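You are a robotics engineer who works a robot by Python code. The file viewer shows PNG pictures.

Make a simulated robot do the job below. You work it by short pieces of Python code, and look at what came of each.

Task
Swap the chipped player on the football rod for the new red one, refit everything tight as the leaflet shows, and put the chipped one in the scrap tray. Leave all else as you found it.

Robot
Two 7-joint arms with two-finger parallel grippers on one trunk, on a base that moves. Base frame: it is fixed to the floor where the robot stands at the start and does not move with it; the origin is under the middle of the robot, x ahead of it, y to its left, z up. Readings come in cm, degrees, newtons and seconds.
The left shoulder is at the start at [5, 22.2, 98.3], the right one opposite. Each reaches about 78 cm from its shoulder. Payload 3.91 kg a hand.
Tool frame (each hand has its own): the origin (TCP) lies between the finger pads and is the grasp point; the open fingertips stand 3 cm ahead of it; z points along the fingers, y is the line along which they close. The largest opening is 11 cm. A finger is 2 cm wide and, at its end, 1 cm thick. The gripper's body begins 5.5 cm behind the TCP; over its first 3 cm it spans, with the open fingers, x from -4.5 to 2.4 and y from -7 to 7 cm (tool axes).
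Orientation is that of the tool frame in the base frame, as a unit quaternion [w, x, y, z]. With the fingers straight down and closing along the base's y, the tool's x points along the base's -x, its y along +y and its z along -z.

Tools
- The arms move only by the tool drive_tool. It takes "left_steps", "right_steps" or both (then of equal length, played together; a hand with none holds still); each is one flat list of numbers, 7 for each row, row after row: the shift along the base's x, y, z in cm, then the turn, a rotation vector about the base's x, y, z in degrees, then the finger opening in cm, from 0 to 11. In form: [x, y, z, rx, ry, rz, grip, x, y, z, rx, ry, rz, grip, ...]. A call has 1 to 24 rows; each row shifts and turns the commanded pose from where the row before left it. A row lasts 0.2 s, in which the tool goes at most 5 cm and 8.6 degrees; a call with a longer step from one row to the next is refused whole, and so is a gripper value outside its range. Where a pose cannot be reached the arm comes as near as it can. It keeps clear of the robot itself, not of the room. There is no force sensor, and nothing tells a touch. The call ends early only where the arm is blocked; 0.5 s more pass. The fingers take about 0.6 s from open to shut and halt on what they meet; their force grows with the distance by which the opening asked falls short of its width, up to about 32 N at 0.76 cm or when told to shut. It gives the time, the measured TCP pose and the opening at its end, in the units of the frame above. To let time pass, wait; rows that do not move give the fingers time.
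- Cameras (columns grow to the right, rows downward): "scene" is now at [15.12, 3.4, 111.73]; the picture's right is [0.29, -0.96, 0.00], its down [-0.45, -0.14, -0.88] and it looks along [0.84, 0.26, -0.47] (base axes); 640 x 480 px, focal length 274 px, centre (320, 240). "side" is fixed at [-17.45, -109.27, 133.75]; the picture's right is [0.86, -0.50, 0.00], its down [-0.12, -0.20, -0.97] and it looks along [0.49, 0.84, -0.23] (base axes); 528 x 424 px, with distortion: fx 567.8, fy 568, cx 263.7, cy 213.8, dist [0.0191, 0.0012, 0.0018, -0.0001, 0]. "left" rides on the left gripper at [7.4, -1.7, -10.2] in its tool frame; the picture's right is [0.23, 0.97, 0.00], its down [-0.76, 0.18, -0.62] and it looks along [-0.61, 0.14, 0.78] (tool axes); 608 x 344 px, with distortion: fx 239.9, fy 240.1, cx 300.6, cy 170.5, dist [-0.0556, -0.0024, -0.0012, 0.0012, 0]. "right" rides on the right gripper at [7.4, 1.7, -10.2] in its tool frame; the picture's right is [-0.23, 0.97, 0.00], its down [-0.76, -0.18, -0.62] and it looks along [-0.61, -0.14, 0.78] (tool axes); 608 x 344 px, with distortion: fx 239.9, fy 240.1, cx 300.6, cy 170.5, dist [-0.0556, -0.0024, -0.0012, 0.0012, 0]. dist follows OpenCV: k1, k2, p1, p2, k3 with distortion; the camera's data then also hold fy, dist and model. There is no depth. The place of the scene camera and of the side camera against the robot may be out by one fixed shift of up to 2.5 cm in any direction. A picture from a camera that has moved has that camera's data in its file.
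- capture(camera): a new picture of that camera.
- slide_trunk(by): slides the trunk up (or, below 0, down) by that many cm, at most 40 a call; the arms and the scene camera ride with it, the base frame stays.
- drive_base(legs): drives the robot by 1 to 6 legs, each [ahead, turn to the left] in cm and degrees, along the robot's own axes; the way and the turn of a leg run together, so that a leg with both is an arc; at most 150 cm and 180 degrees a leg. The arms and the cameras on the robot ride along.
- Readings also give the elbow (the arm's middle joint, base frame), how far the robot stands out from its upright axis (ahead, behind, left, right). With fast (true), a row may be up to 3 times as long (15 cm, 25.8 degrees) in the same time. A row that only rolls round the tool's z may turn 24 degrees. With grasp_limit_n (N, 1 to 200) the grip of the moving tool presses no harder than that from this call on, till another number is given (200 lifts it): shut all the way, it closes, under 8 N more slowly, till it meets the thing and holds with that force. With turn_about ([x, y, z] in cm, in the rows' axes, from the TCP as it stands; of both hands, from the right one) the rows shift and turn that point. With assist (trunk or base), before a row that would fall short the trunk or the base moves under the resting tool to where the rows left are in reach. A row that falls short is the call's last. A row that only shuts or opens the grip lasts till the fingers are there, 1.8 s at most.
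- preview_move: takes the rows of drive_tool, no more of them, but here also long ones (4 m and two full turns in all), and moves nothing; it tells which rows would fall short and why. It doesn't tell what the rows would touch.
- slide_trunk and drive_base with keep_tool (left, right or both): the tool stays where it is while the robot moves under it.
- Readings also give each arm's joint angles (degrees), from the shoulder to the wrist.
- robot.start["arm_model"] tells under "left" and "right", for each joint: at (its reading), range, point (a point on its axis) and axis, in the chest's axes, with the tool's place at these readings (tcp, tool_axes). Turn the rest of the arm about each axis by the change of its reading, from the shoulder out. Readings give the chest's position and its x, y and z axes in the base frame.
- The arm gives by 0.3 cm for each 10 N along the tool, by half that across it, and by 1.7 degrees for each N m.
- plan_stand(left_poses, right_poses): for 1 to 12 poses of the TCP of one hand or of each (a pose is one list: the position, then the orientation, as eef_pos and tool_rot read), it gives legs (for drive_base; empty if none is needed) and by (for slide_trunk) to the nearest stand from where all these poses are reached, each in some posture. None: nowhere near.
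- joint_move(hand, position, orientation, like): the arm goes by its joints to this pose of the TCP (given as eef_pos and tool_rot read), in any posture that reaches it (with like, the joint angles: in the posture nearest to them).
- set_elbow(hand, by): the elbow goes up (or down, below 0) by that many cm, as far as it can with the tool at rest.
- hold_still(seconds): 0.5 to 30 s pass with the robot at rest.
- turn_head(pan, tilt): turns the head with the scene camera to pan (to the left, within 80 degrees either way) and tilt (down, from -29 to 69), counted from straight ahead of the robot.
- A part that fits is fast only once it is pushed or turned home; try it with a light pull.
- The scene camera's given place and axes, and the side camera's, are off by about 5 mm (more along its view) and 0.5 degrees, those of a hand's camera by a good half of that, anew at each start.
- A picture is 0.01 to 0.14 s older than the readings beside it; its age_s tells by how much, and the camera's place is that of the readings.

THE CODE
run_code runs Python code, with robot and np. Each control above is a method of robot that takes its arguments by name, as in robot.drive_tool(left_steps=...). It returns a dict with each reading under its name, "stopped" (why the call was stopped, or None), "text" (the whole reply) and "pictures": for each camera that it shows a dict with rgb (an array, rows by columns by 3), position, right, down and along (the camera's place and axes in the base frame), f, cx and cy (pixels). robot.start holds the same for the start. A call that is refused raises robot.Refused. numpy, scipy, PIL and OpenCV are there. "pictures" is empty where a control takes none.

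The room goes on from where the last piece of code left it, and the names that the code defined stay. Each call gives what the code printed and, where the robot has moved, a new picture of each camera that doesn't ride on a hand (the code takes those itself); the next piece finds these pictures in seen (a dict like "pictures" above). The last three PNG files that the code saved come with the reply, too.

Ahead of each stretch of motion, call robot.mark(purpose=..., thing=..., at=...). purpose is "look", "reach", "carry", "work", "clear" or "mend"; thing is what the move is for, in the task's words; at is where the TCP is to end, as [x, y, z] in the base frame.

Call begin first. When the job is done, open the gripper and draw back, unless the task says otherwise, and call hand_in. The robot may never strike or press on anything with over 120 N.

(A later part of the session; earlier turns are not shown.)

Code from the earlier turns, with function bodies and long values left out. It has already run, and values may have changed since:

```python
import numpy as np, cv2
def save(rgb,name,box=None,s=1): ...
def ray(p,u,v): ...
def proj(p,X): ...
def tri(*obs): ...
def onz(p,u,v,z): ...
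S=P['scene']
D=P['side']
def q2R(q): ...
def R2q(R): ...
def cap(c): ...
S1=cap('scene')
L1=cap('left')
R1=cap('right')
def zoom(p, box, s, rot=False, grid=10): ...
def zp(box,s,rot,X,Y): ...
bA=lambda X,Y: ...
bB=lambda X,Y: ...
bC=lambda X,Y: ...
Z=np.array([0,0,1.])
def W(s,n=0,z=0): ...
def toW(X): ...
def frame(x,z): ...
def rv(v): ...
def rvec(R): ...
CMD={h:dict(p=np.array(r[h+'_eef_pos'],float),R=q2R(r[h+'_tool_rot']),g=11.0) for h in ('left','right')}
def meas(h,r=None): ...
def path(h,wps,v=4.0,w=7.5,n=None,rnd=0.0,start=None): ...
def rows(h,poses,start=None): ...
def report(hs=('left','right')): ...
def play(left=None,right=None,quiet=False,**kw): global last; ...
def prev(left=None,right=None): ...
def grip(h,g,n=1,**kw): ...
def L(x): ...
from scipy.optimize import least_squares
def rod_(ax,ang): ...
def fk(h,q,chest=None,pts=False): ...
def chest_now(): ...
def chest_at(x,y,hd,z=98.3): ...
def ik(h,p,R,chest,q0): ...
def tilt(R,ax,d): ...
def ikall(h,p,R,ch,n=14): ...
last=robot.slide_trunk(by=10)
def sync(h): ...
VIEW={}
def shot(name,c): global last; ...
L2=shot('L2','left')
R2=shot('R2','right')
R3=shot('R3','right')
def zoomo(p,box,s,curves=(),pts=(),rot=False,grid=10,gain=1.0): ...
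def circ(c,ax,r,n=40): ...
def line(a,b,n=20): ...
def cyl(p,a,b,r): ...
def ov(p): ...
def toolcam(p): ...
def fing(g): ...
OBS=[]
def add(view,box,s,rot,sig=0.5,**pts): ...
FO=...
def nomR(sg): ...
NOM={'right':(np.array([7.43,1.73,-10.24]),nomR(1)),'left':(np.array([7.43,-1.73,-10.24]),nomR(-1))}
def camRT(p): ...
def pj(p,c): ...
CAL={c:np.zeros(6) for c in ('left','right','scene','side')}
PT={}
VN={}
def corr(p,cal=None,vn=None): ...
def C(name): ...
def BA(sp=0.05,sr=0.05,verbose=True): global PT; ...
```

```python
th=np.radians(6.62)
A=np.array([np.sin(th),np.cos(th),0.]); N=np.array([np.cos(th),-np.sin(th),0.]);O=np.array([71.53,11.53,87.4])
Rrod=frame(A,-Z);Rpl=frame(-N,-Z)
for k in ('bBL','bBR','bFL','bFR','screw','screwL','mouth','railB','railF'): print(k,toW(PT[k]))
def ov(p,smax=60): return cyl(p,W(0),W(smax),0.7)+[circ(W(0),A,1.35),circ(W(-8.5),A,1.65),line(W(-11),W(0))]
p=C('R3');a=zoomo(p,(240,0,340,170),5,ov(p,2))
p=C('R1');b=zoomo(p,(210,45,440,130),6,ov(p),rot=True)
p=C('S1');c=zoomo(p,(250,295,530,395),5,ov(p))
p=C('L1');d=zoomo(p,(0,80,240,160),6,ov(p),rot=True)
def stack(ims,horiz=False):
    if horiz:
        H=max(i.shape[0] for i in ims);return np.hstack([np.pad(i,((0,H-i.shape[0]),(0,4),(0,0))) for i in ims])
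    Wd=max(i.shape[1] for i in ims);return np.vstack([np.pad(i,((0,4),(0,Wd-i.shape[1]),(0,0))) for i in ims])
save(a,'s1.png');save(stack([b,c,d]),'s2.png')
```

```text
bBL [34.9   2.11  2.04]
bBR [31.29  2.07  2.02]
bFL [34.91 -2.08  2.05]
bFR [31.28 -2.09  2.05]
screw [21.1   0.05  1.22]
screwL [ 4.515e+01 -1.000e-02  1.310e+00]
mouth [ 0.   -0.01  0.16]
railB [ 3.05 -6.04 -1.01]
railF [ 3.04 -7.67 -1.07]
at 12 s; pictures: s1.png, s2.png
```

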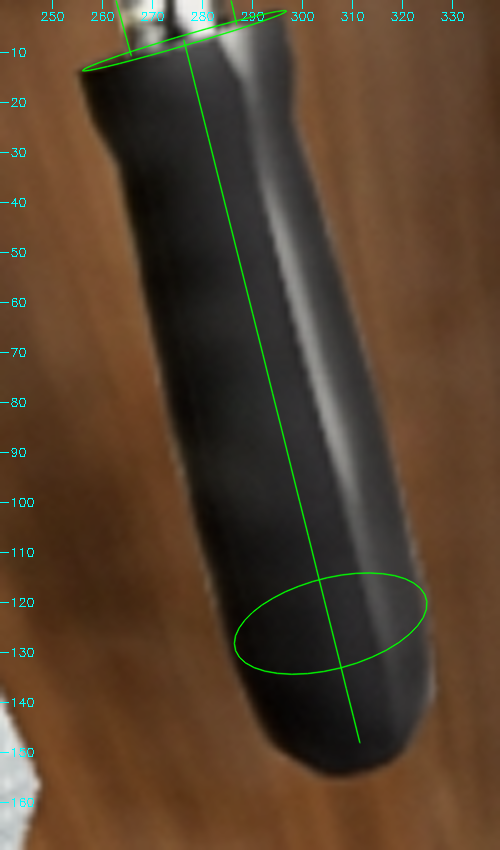

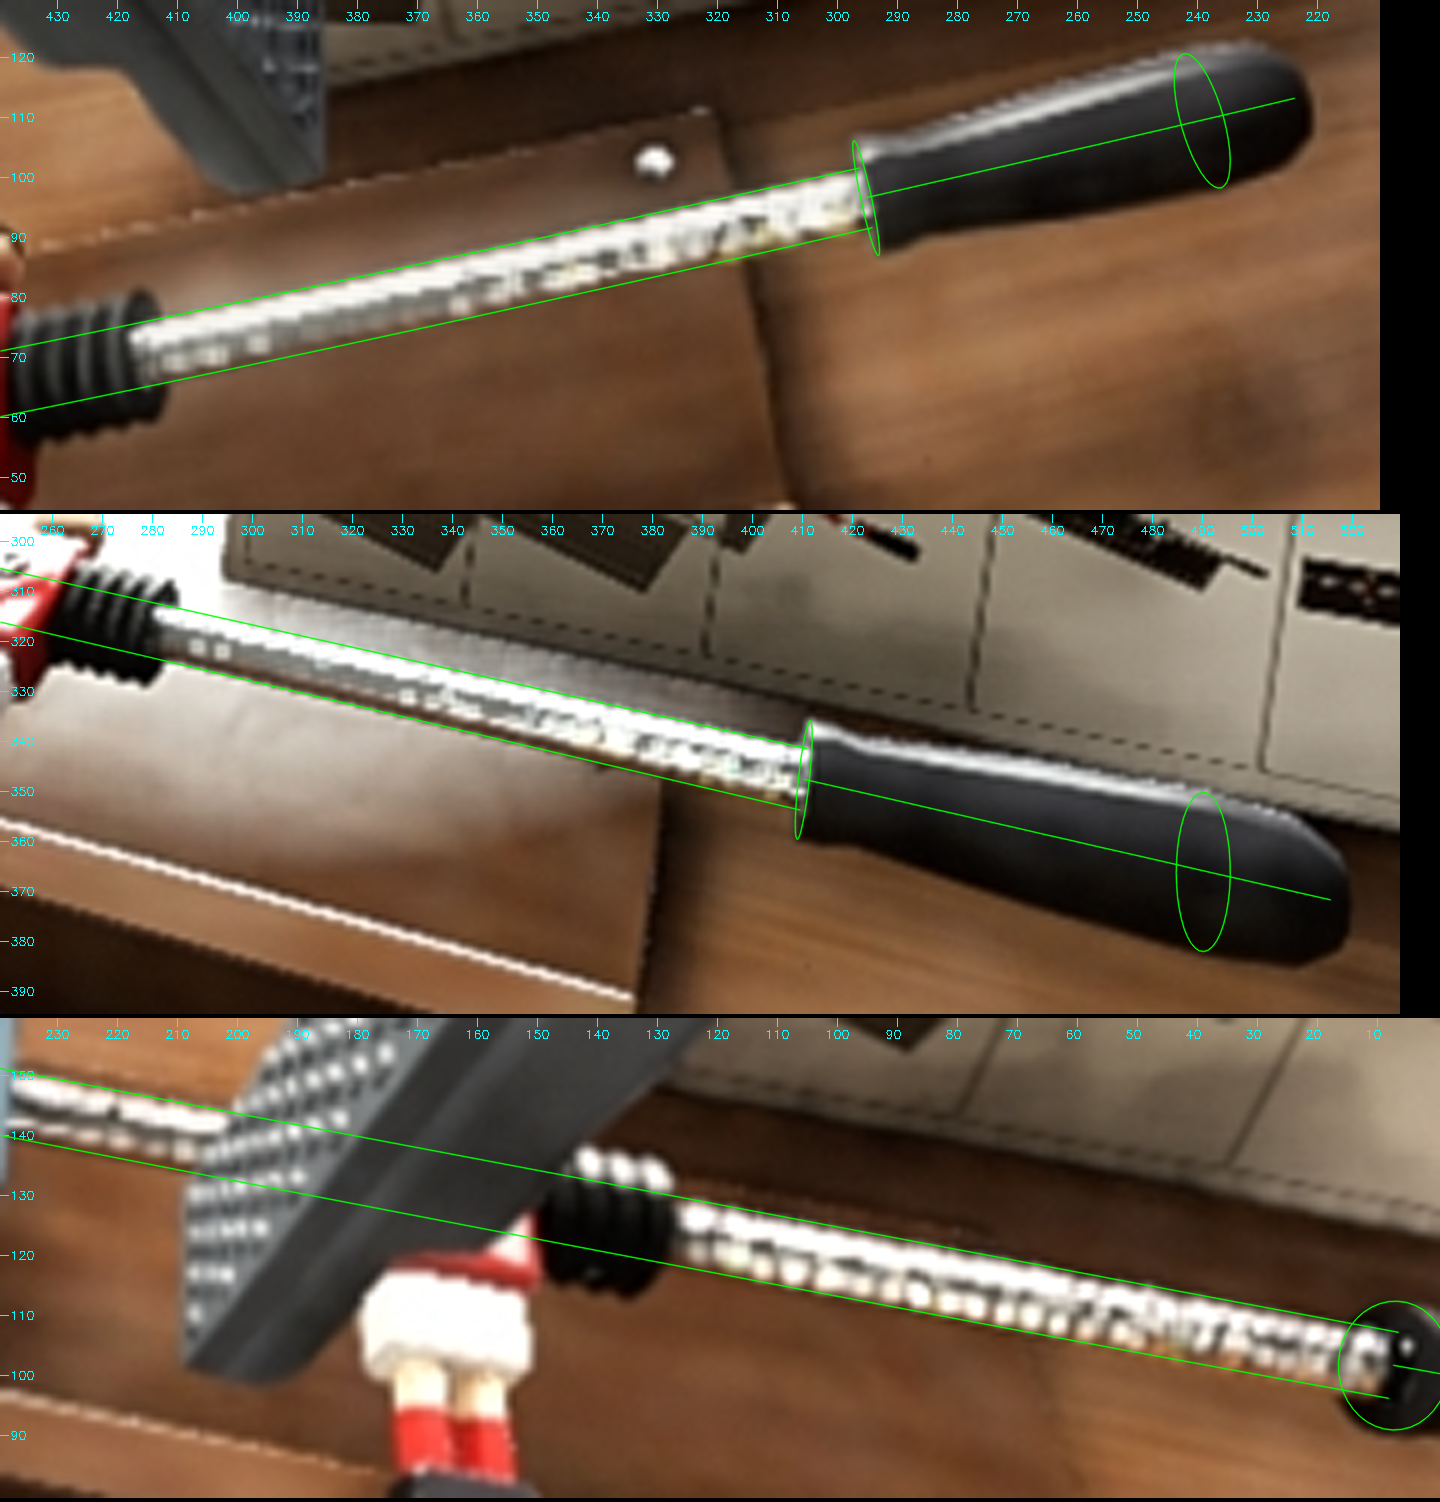

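```python
def tpose(p):
    t,R=camRT(p);tn,Rn=NOM[p['cam']];Rt=R@Rn.T;return t-Rt@tn,Rt
def true(h): return tpose(dict(cap(h),cam=h))
def rep2(h):
    p,R=true(h);c=CMD[h];print(h,'true rod',toW(p),'err',(toW(p)-toW(c['p'])).round(2),'rot err (A,N,Z)',(np.array([A,N,Z])@rvec(R@c['R'].T)).round(2),'grip',last[h+'_grip_width'])
rep2('right');rep2('left')
for h in ('left','right'):
    CMD[h]['p'],CMD[h]['R']=true(h)
play(right=path('right',[(W(-6.5,0,1.8),Rrod,5)],v=3))
rep2('right');shot('R4','right')
grip('right',0);rep2('right');shot('R5','right')
save(stack([VIEW['R4']['rgb'],VIEW['R5']['rgb']]),'s1.png',s=2)
```

```text
right true rod [-6.48 -0.25  7.97] err [ 0.05 -0.19  0.07] rot err (A,N,Z) [0.34 0.06 0.1 ] grip 7.05
left true rod [ 40.06 -17.5   26.28] err [ 0.12 -0.04  0.12] rot err (A,N,Z) [-0.08  0.02  0.04] grip 10.98
t 13.8
right pos [70.74  5.01 89.21] rod [-6.57 -0.03  1.81] err(s,n,z) [-0.07 -0.03  0.01] rot err [-0.09 -0.24 -0.03] grip 5.04 q [121.7, 31.5, -127.1, 117.0, -72.9, 62.4, -7.6] elb [62.45, -19.45, 120.9]
right true rod [-6.7  -0.11  2.03] err [-0.2  -0.11  0.23] rot err (A,N,Z) [-0.21 -0.2   0.01] grip 5.04
t 14.7
right pos [70.74  5.02 89.23] rod [-6.56 -0.03  1.83] err(s,n,z) [-0.06 -0.03  0.03] rot err [-0.09 -0.24 -0.03] grip 3.27 q [121.8, 31.5, -127.1, 117.0, -72.9, 62.4, -7.6] elb [62.45, -19.45, 120.9]
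right true rod [-6.7  -0.12  2.04] err [-0.2  -0.12  0.24] rot err (A,N,Z) [-0.21 -0.2   0.02] grip 3.27
at 15 s; pictures: scene, side, s1.png
```

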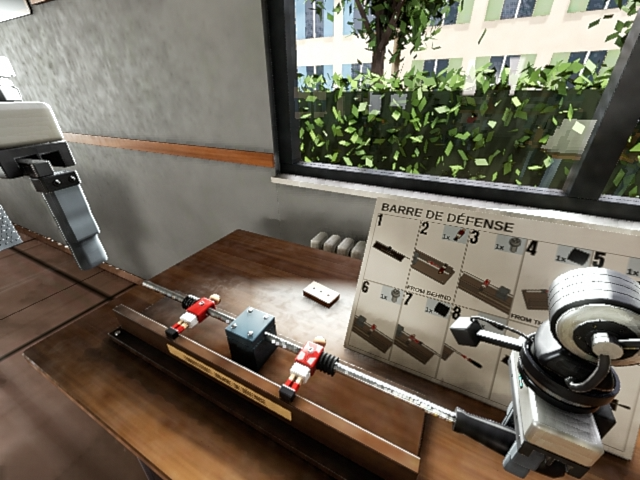

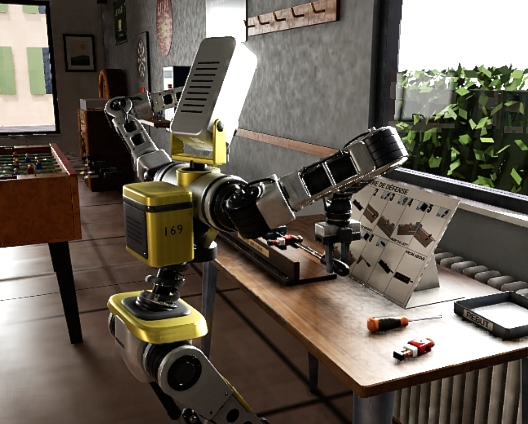

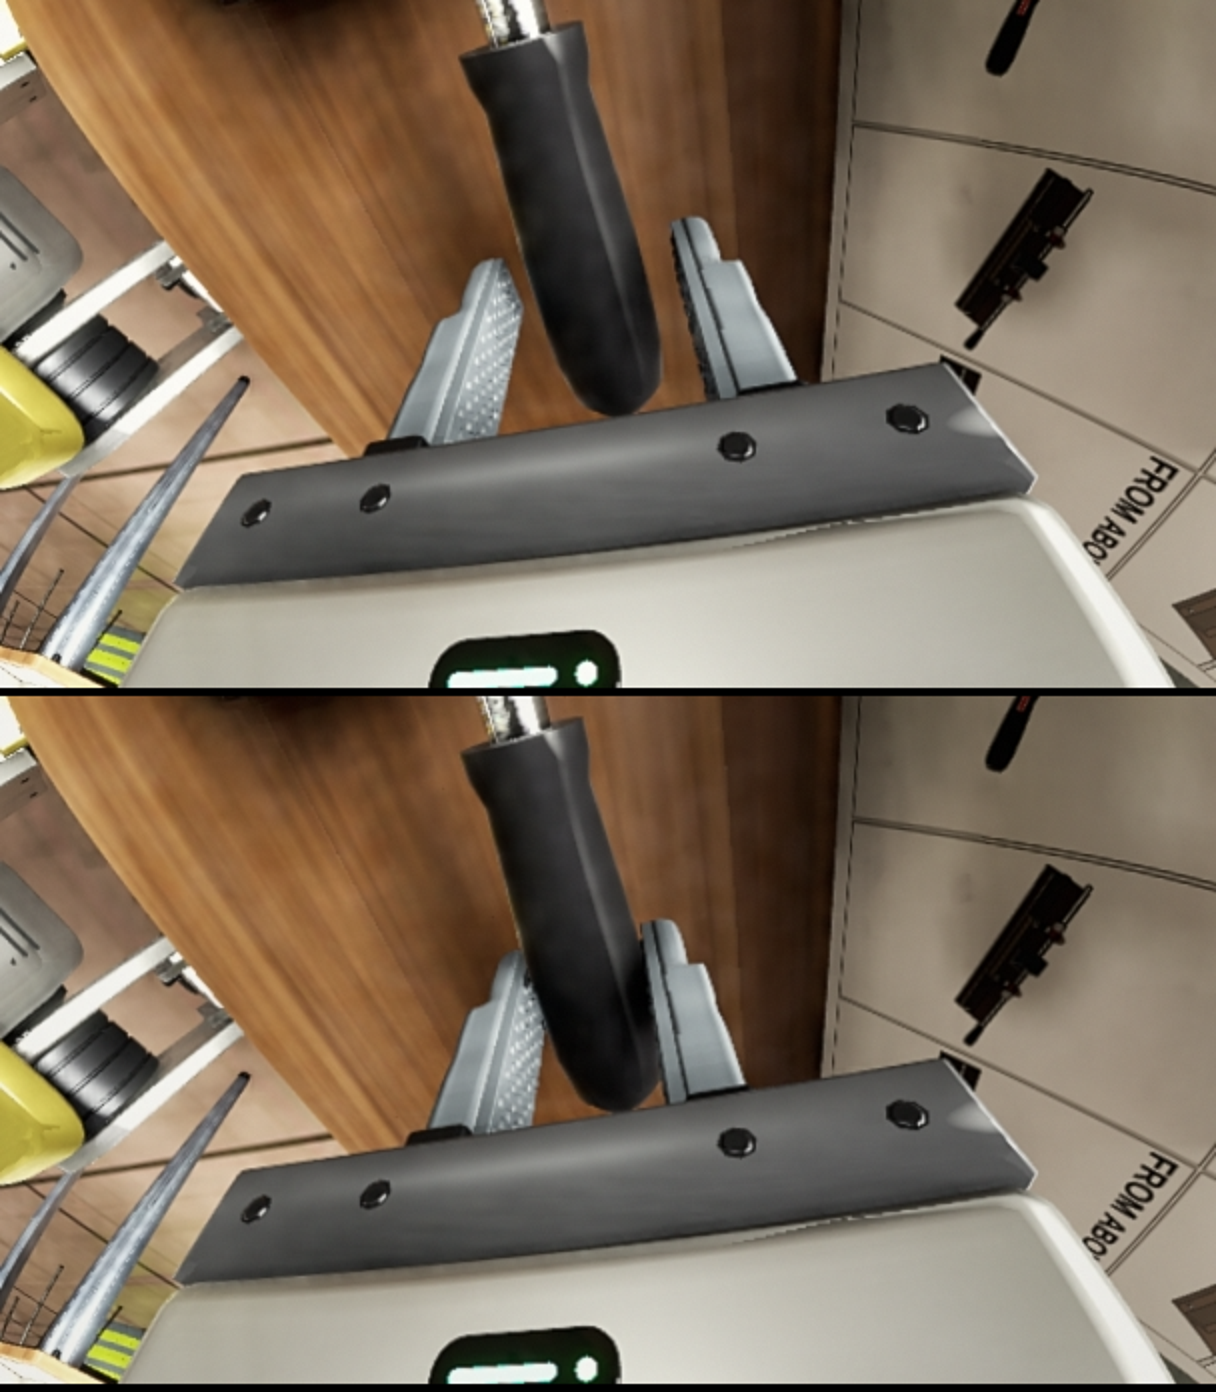

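```python
robot.mark(purpose="work",thing="handle (pull it off the rod)",at=L(W(-15,0,1.8)))
play(right=path('right',[(W(-8.0,0,1.8),Rrod,0)],n=5))
rep2('right');shot('R6','right')
save(stack([VIEW['R5']['rgb'][:230],VIEW['R6']['rgb'][:230]]),'s1.png',s=2.5)
```

```text
t 16.0
right pos [70.62  3.62 89.2 ] rod [-7.96  0.01  1.8 ] err(s,n,z) [0.04 0.01 0.  ] rot err [-0.17 -0.15  0.13] grip 3.27 q [121.3, 35.2, -126.4, 118.3, -74.2, 64.2, -8.9] elb [61.76, -21.19, 120.3]
right true rod [-8.2   0.02  1.93] err [-0.2   0.02  0.13] rot err (A,N,Z) [-0.18 -0.1   0.25] grip 3.27
at 16 s; pictures: scene, side, s1.png
```

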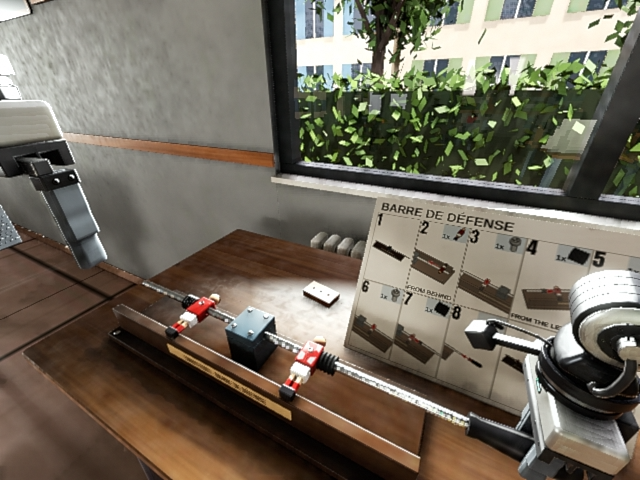

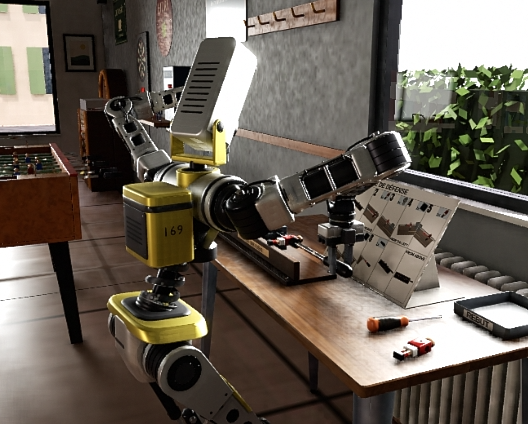

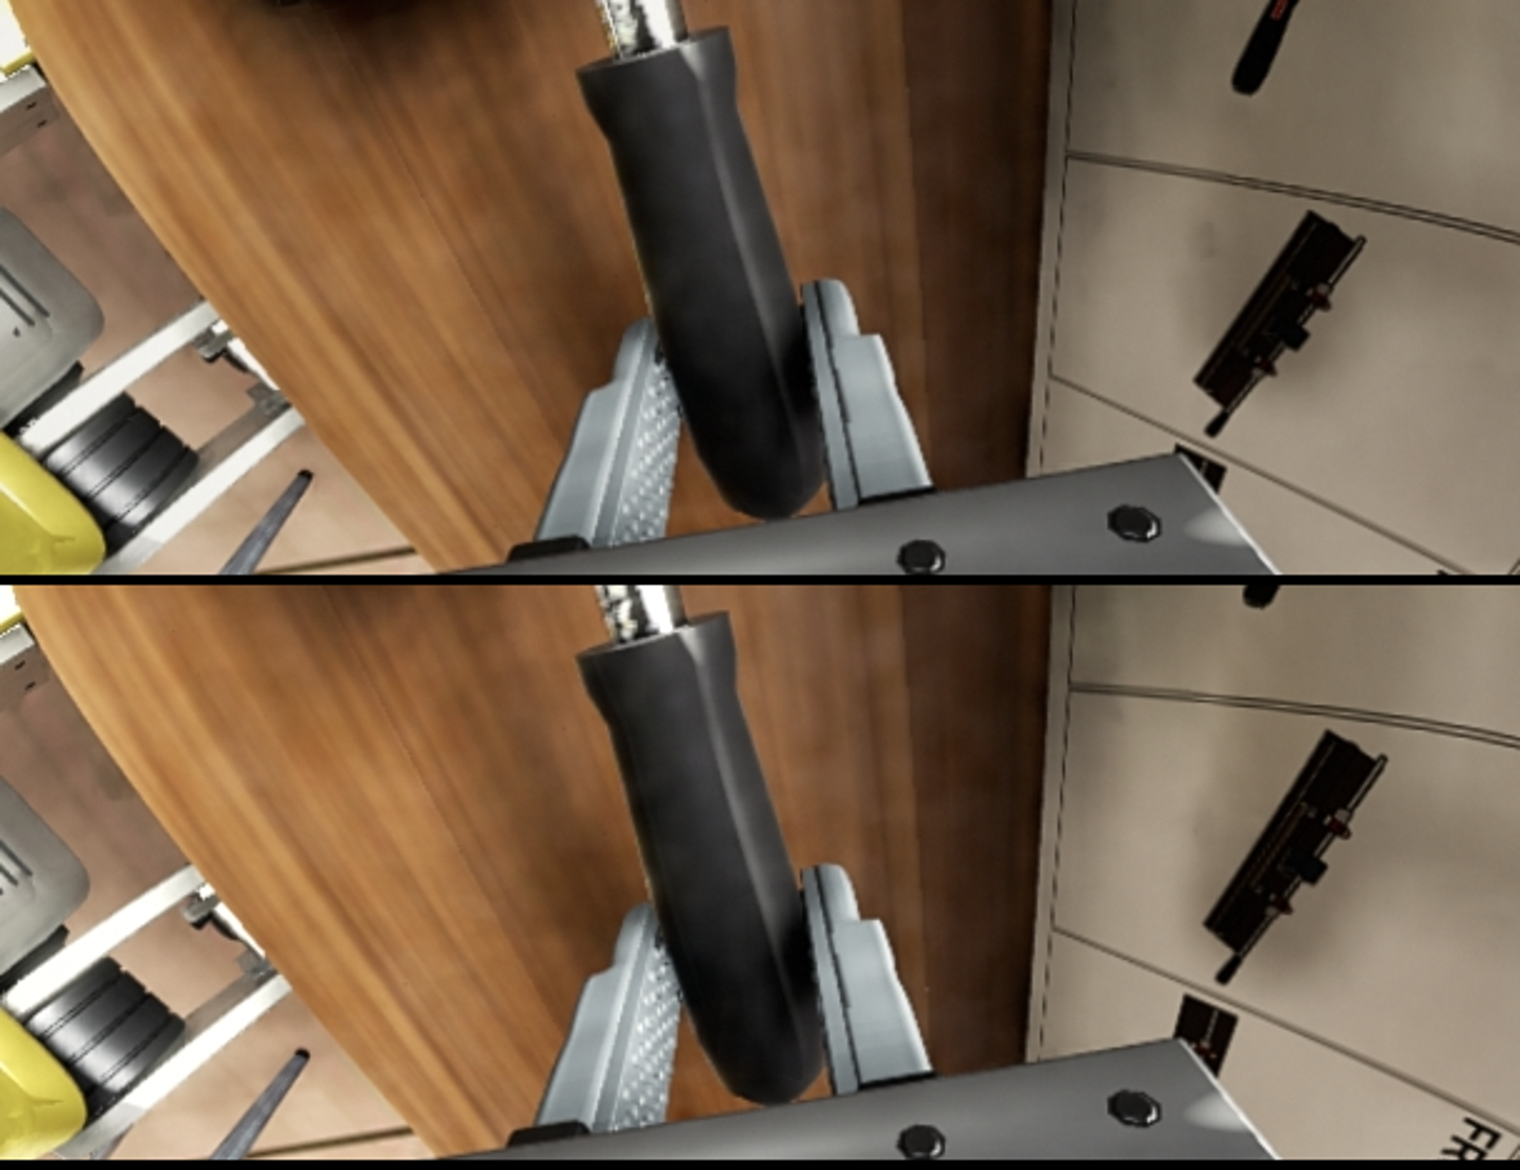

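```python
play(right=path('right',[(W(-14.0,0,1.8),Rrod,0)],v=1.5))
rep2('right');shot('R7','right');shot('S7','scene');shot('D7','side')
save(VIEW['R7']['rgb'],'s1.png',s=2.5)
p=C('S7');save(zoomo(p,(400,360,600,480),6,[circ(W(s),A,0.7) for s in (0,-2,-4,-6)]),'s2.png')
```

```text
t 17.7
right pos [69.91 -2.42 89.27] rod [-14.04  -0.     1.87] err(s,n,z) [-0.04  0.    0.07] rot err [-0.09 -0.24  0.3 ] grip 3.27 q [121.1, 49.1, -126.8, 123.0, -79.6, 69.3, -14.7] elb [58.54, -27.13, 117.92]
right true rod [-14.12  -0.03   1.83] err [-0.12 -0.03  0.03] rot err (A,N,Z) [-0.28 -0.04  0.3 ] grip 3.27
at 18 s; pictures: scene, side, s1.png, s2.png
```

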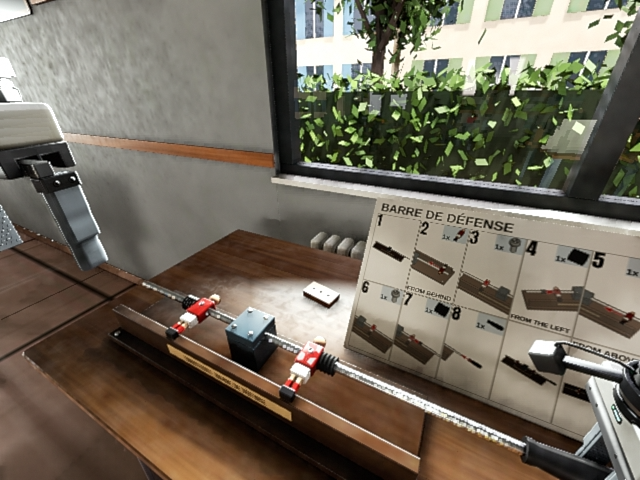

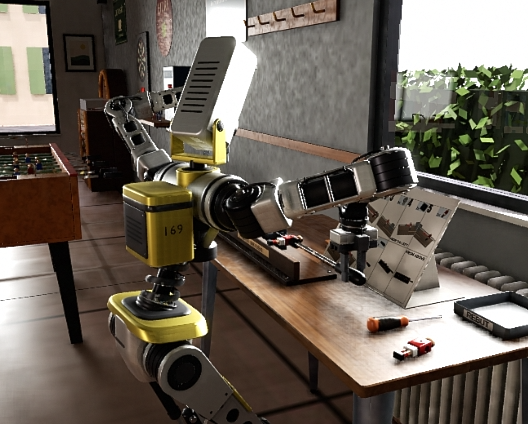

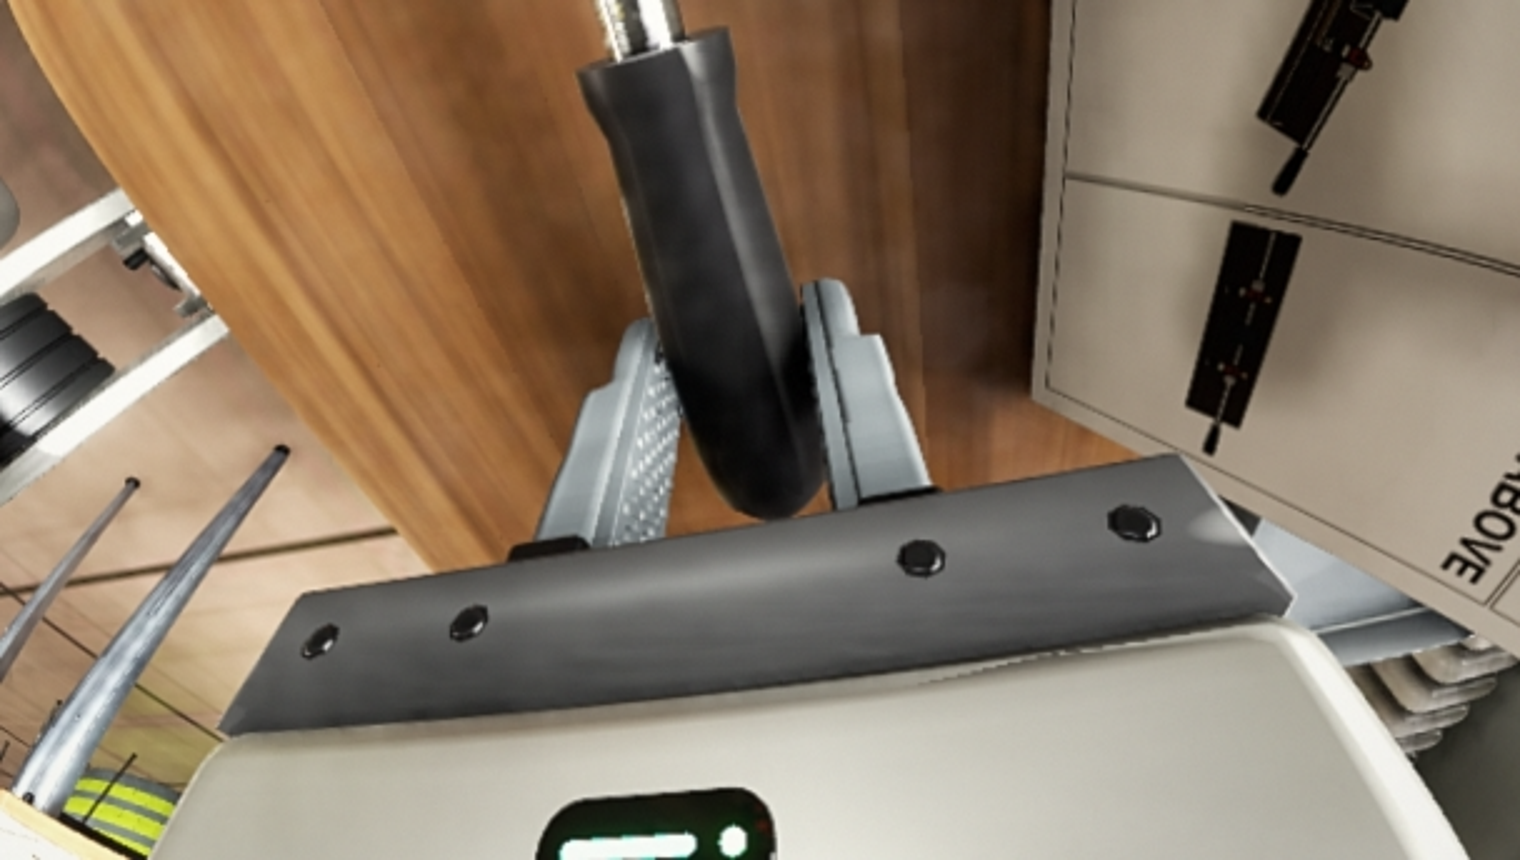

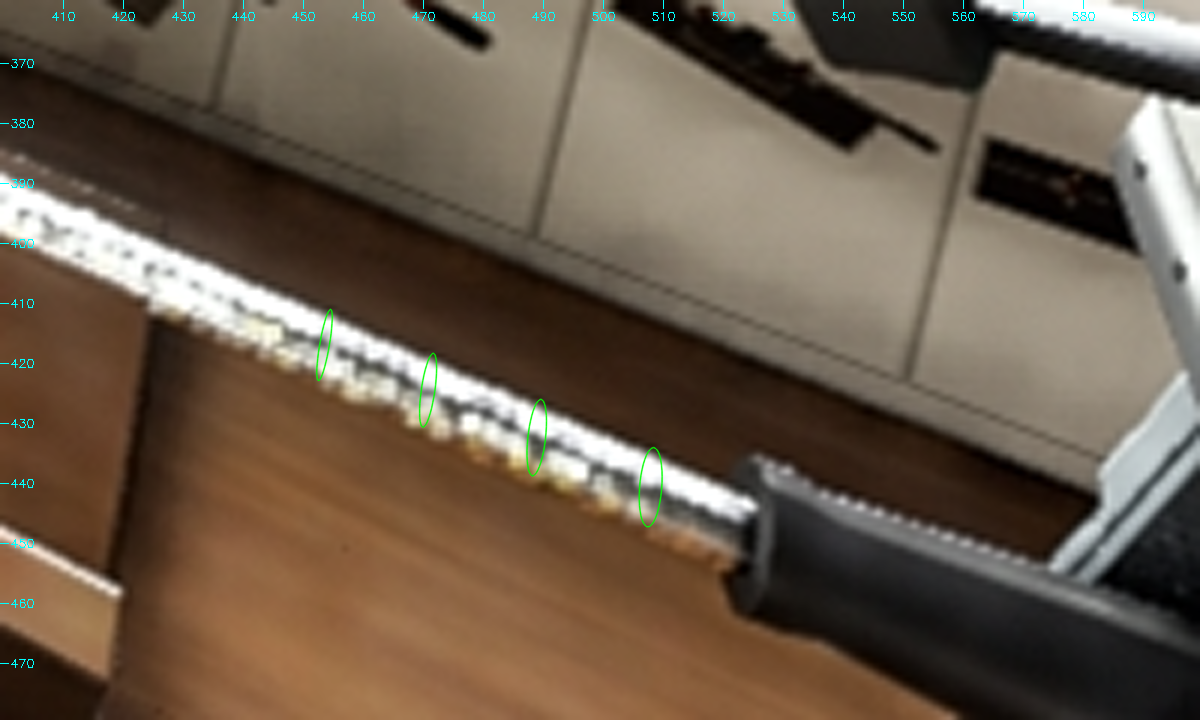

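```python
play(right=path('right',[(W(-17.0,0,1.8),Rrod,0)],v=1.5))
shot('R8','right');shot('S8','scene')
save(VIEW['R8']['rgb'],'s1.png',s=2.5)
p=C('S8');save(zoomo(p,(440,380,640,480),6,[circ(W(s),A,0.7) for s in (-6,-8,-10)]),'s2.png')
# plane sweep on table texture
def ortho(p,z,s0,s1,n0,n1,res=0.1):
    ss,nn=np.meshgrid(np.arange(s1,s0,-res),np.arange(n1,n0,-res))
    X=O+ss[...,None]*A+nn[...,None]*N;X[...,2]=z
    t,R=camRT(p);uv=pj(p,(X-t)@R).astype(np.float32)
    return cv2.remap(np.asarray(p['rgb']),uv[...,0],uv[...,1],cv2.INTER_CUBIC)
def hp(im):
    g=np.log(im.astype(np.float32).mean(2)+5);return cv2.GaussianBlur(g,(0,0),1.2)-cv2.GaussianBlur(g,(0,0),8)
for a_,b_ in (('R1','R3'),('R2','R3'),('R1','R5'),('R1','R7'),('R2','R7')):
    sc=[]
    for z in np.arange(78.5,81.6,0.1):
        i1=hp(ortho(C(a_),z,-21,-8,-15,-8));i2=hp(ortho(C(b_),z,-21,-8,-15,-8));sc.append((np.corrcoef(i1.ravel(),i2.ravel())[0,1].round(2),z.round(1)))
    print(a_,b_,max(sc))
```

```text
t 18.7
right pos [69.63 -5.41 89.07] rod [-17.05   0.07   1.67] err(s,n,z) [-0.05  0.07 -0.13] rot err [-0.1  -0.4   0.13] grip 3.27 q [118.9, 56.8, -124.2, 124.3, -82.7, 73.7, -18.2] elb [56.06, -29.7, 115.96]
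R1 R3 (np.float64(0.06), np.float64(79.7))
R2 R3 (np.float64(0.06), np.float64(78.5))
R1 R5 (np.float64(0.04), np.float64(81.1))
R1 R7 (np.float64(0.16), np.float64(80.7))
R2 R7 (np.float64(0.13), np.float64(81.5))
at 19 s; pictures: scene, side, s1.png, s2.png
```

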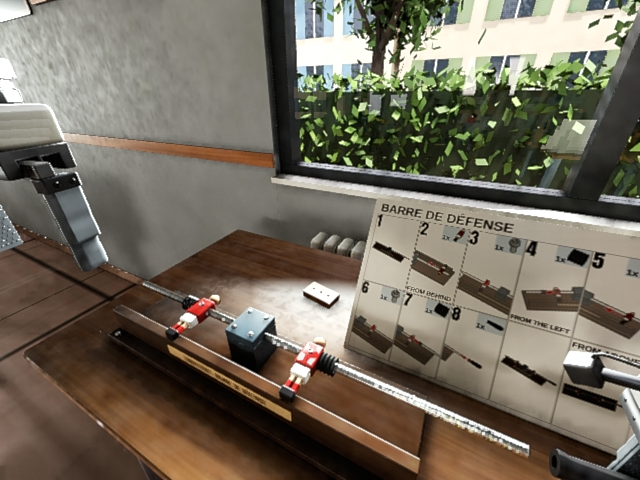

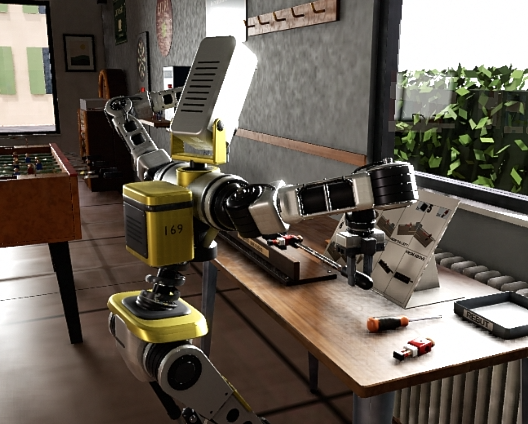

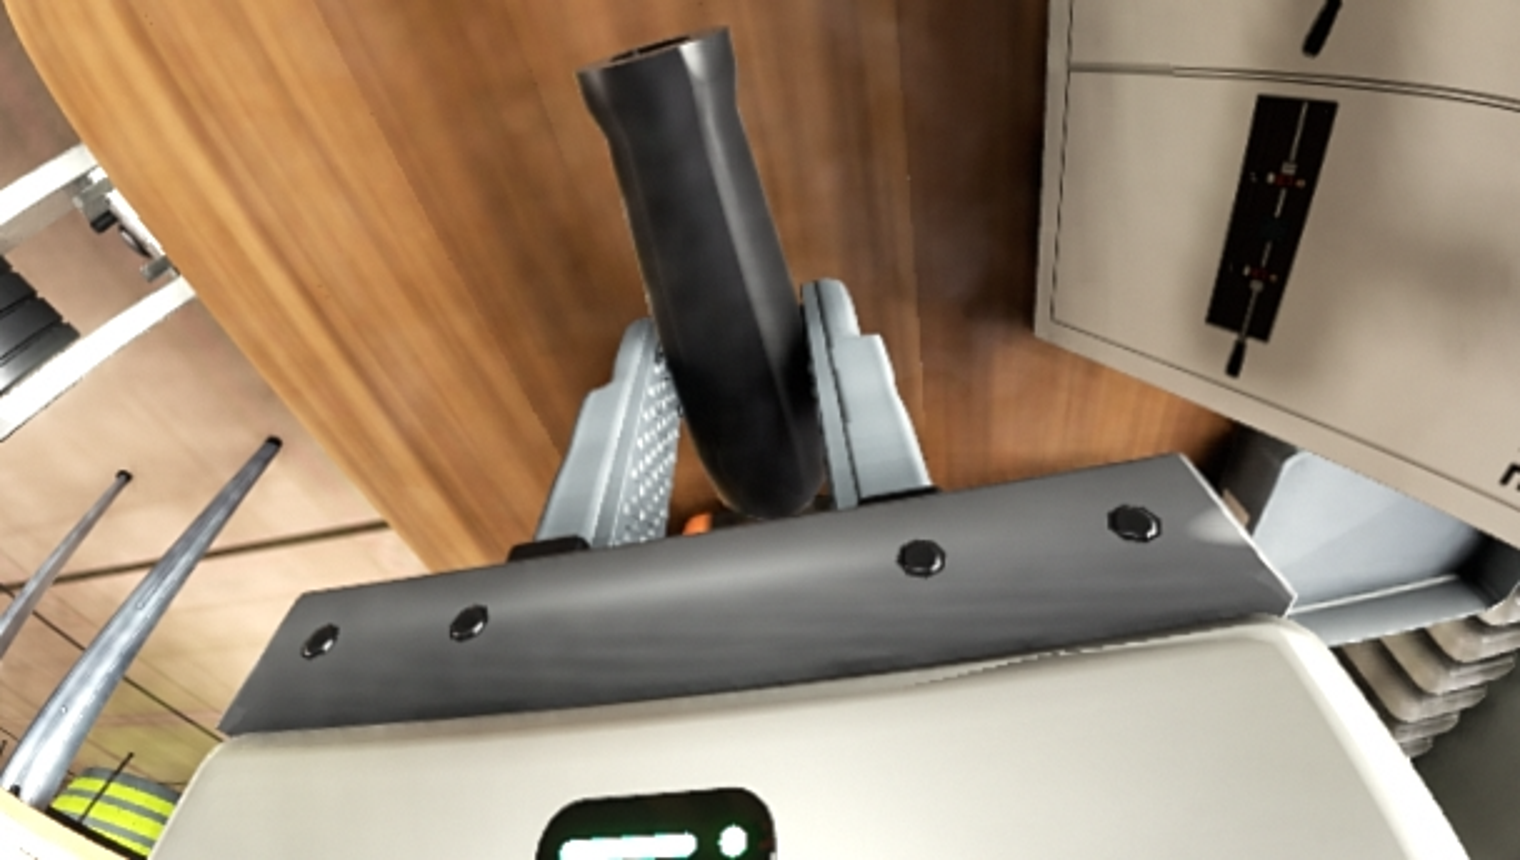

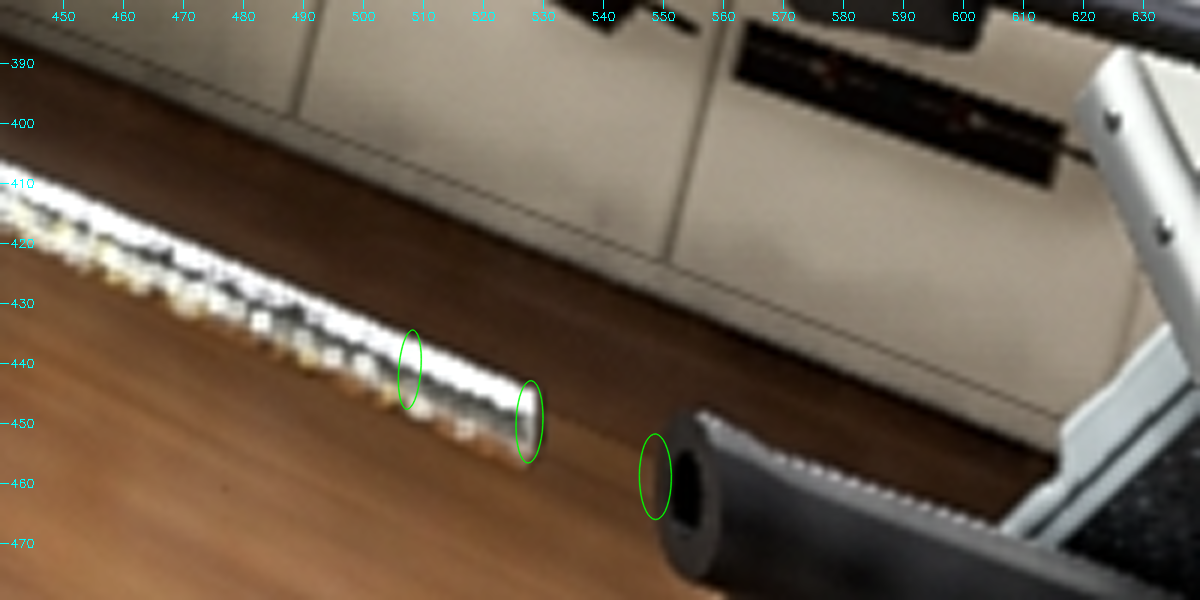

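```python
print(tri((C('R8'),414,134),(C('R7'),412.5,158),(C('R2'),)+zp((30,10,330,200),5,True,785,396)))
ims=[ortho(C(v),80,-30,5,-20,10,0.08) for v in ('R1','R2','R3','R8')]
save(stack([stack(ims[:2],True),stack(ims[2:],True)]),'s1.png',s=1.6)
for a_,b_ in (('R1','R3'),('R2','R3'),('R1','R8'),('R2','R8')):
    sc=[]
    for z in np.arange(78.5,81.6,0.1):
        i1=hp(ortho(C(a_),z,-22,-13,-15,-5));i2=hp(ortho(C(b_),z,-22,-13,-15,-5));sc.append((np.corrcoef(i1.mean(1),i2.mean(1))[0,1].round(2),z.round(1)))
    print(a_,b_,max(sc))
```

```text
(array([ 78.69, -12.23,  80.22]), [0.12, 0.05, 0.16])
R1 R3 (np.float64(0.67), np.float64(79.6))
R2 R3 (np.float64(0.18), np.float64(79.2))
R1 R8 (np.float64(0.84), np.float64(80.2))
R2 R8 (np.float64(0.2), np.float64(80.3))
at 19 s; pictures: s1.png
```

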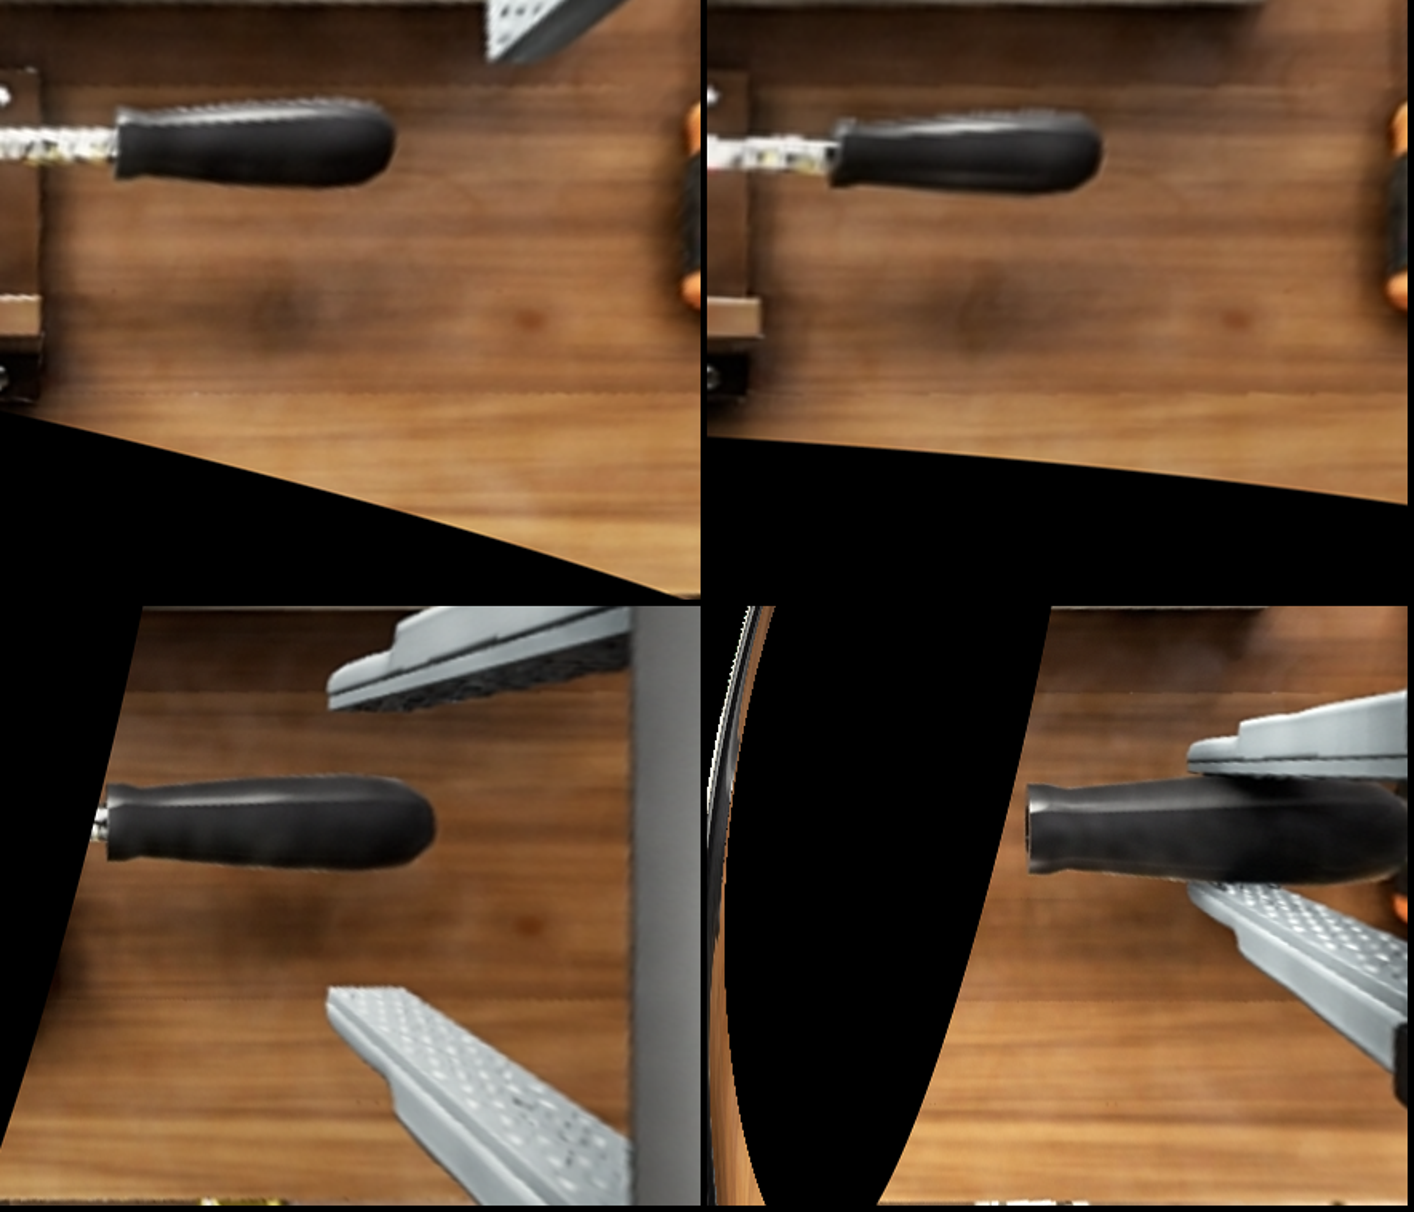

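```python
robot.mark(purpose="carry",thing="handle (lay it aside on the table)",at=L(W(-14,-8,-3.95)))
t=path('right',[(W(-15,-6,0),None,None),(W(-14,-8,-2.0),None,None),(W(-14,-8,-3.95),None,None)],v=2.5,rnd=1.5)
prev(right=t)
play(right=t);rep2('right');shot('R9','right')
robot.mark(purpose="clear",thing="handle",at=L(W(-14,-8,-3.95)))
grip('right',4.6);shot('R10','right')
save(stack([VIEW['R9']['rgb'][:230],VIEW['R10']['rgb'][:230]]),'s1.png',s=2.5)
```

```text
every row is in reach
t 20.5
right pos [61.91 -1.41 83.42] rod [-13.96  -8.06  -3.98] err(s,n,z) [ 0.04 -0.06 -0.03] rot err [-0.26 -0.23  0.13] grip 3.27 q [108.8, 52.0, -125.3, 138.6, -98.0, 68.2, 4.6] elb [58.8, -27.83, 113.32]
right true rod [-14.07  -8.07  -3.87] err [-0.07 -0.07  0.08] rot err (A,N,Z) [-0.29 -0.2   0.05] grip 3.27
t 21.1
right pos [61.92 -1.41 83.41] rod [-13.96  -8.05  -3.99] err(s,n,z) [ 0.04 -0.05 -0.04] rot err [-0.26 -0.23  0.13] grip 4.64 q [108.8, 52.0, -125.3, 138.6, -98.1, 68.2, 4.6] elb [58.8, -27.83, 113.32]
at 21 s; pictures: scene, side, s1.png
```

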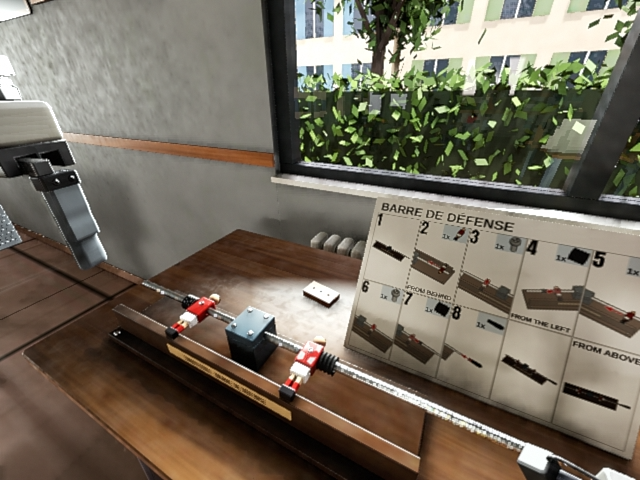

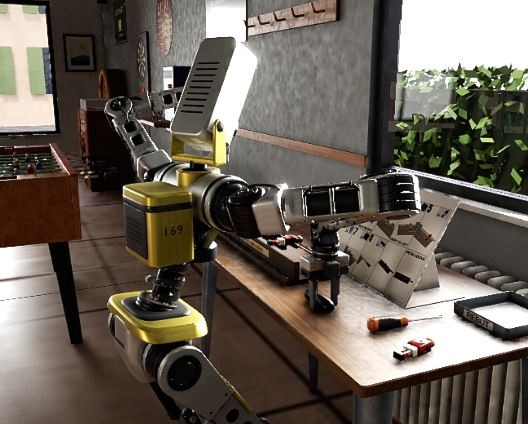

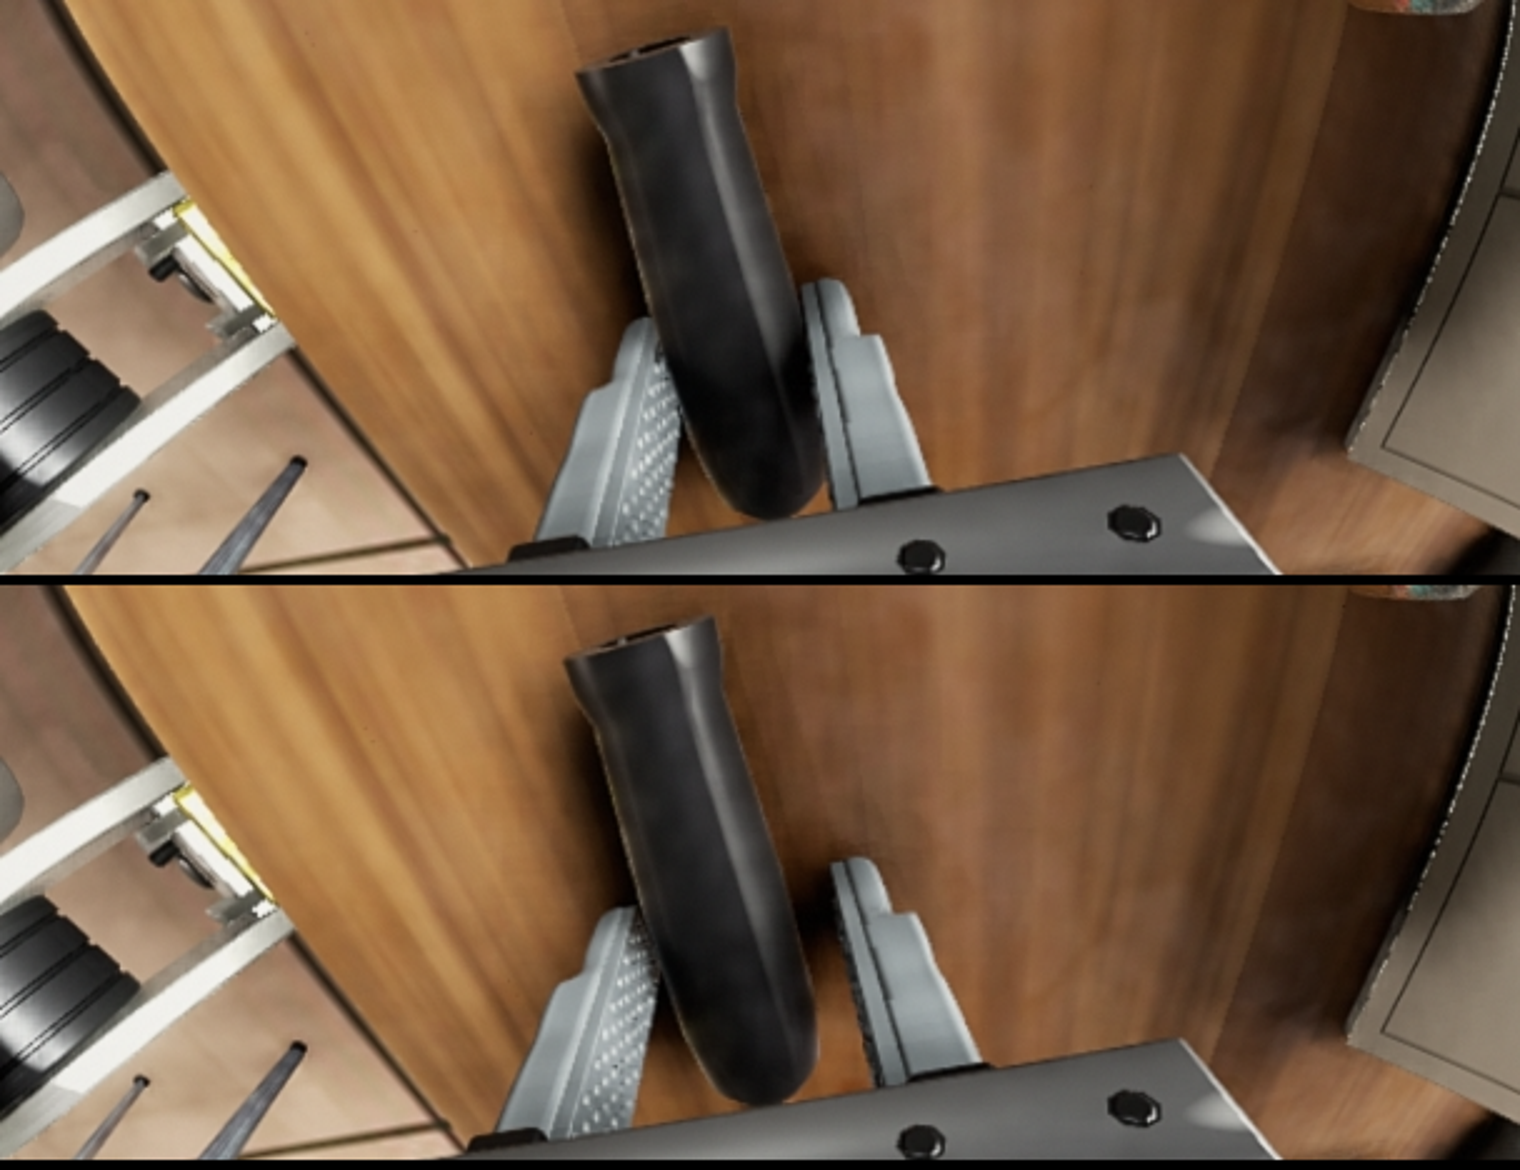

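```python
r=robot.capture(camera='right');print(r.get('time_s'),r['text'][:200])
shot('R11','right')
save(stack([VIEW['R10']['rgb'][:230],VIEW['R11']['rgb'][:230]]),'s1.png',s=2)
def ov(p): return [circ(W(s),A,1.5) for s in (16.6,19.5)]
p=C('R1');a=zoomo(p,(400,30,480,100),9,ov(p),rot=True,gain=1.5)
p=C('R2');b=zoomo(p,(335,45,400,100),11,ov(p),rot=True,gain=1.5)
save(stack([a,b],True),'s2.png')
```

```text
None taken
at 22 s; pictures: s1.png, s2.png
```

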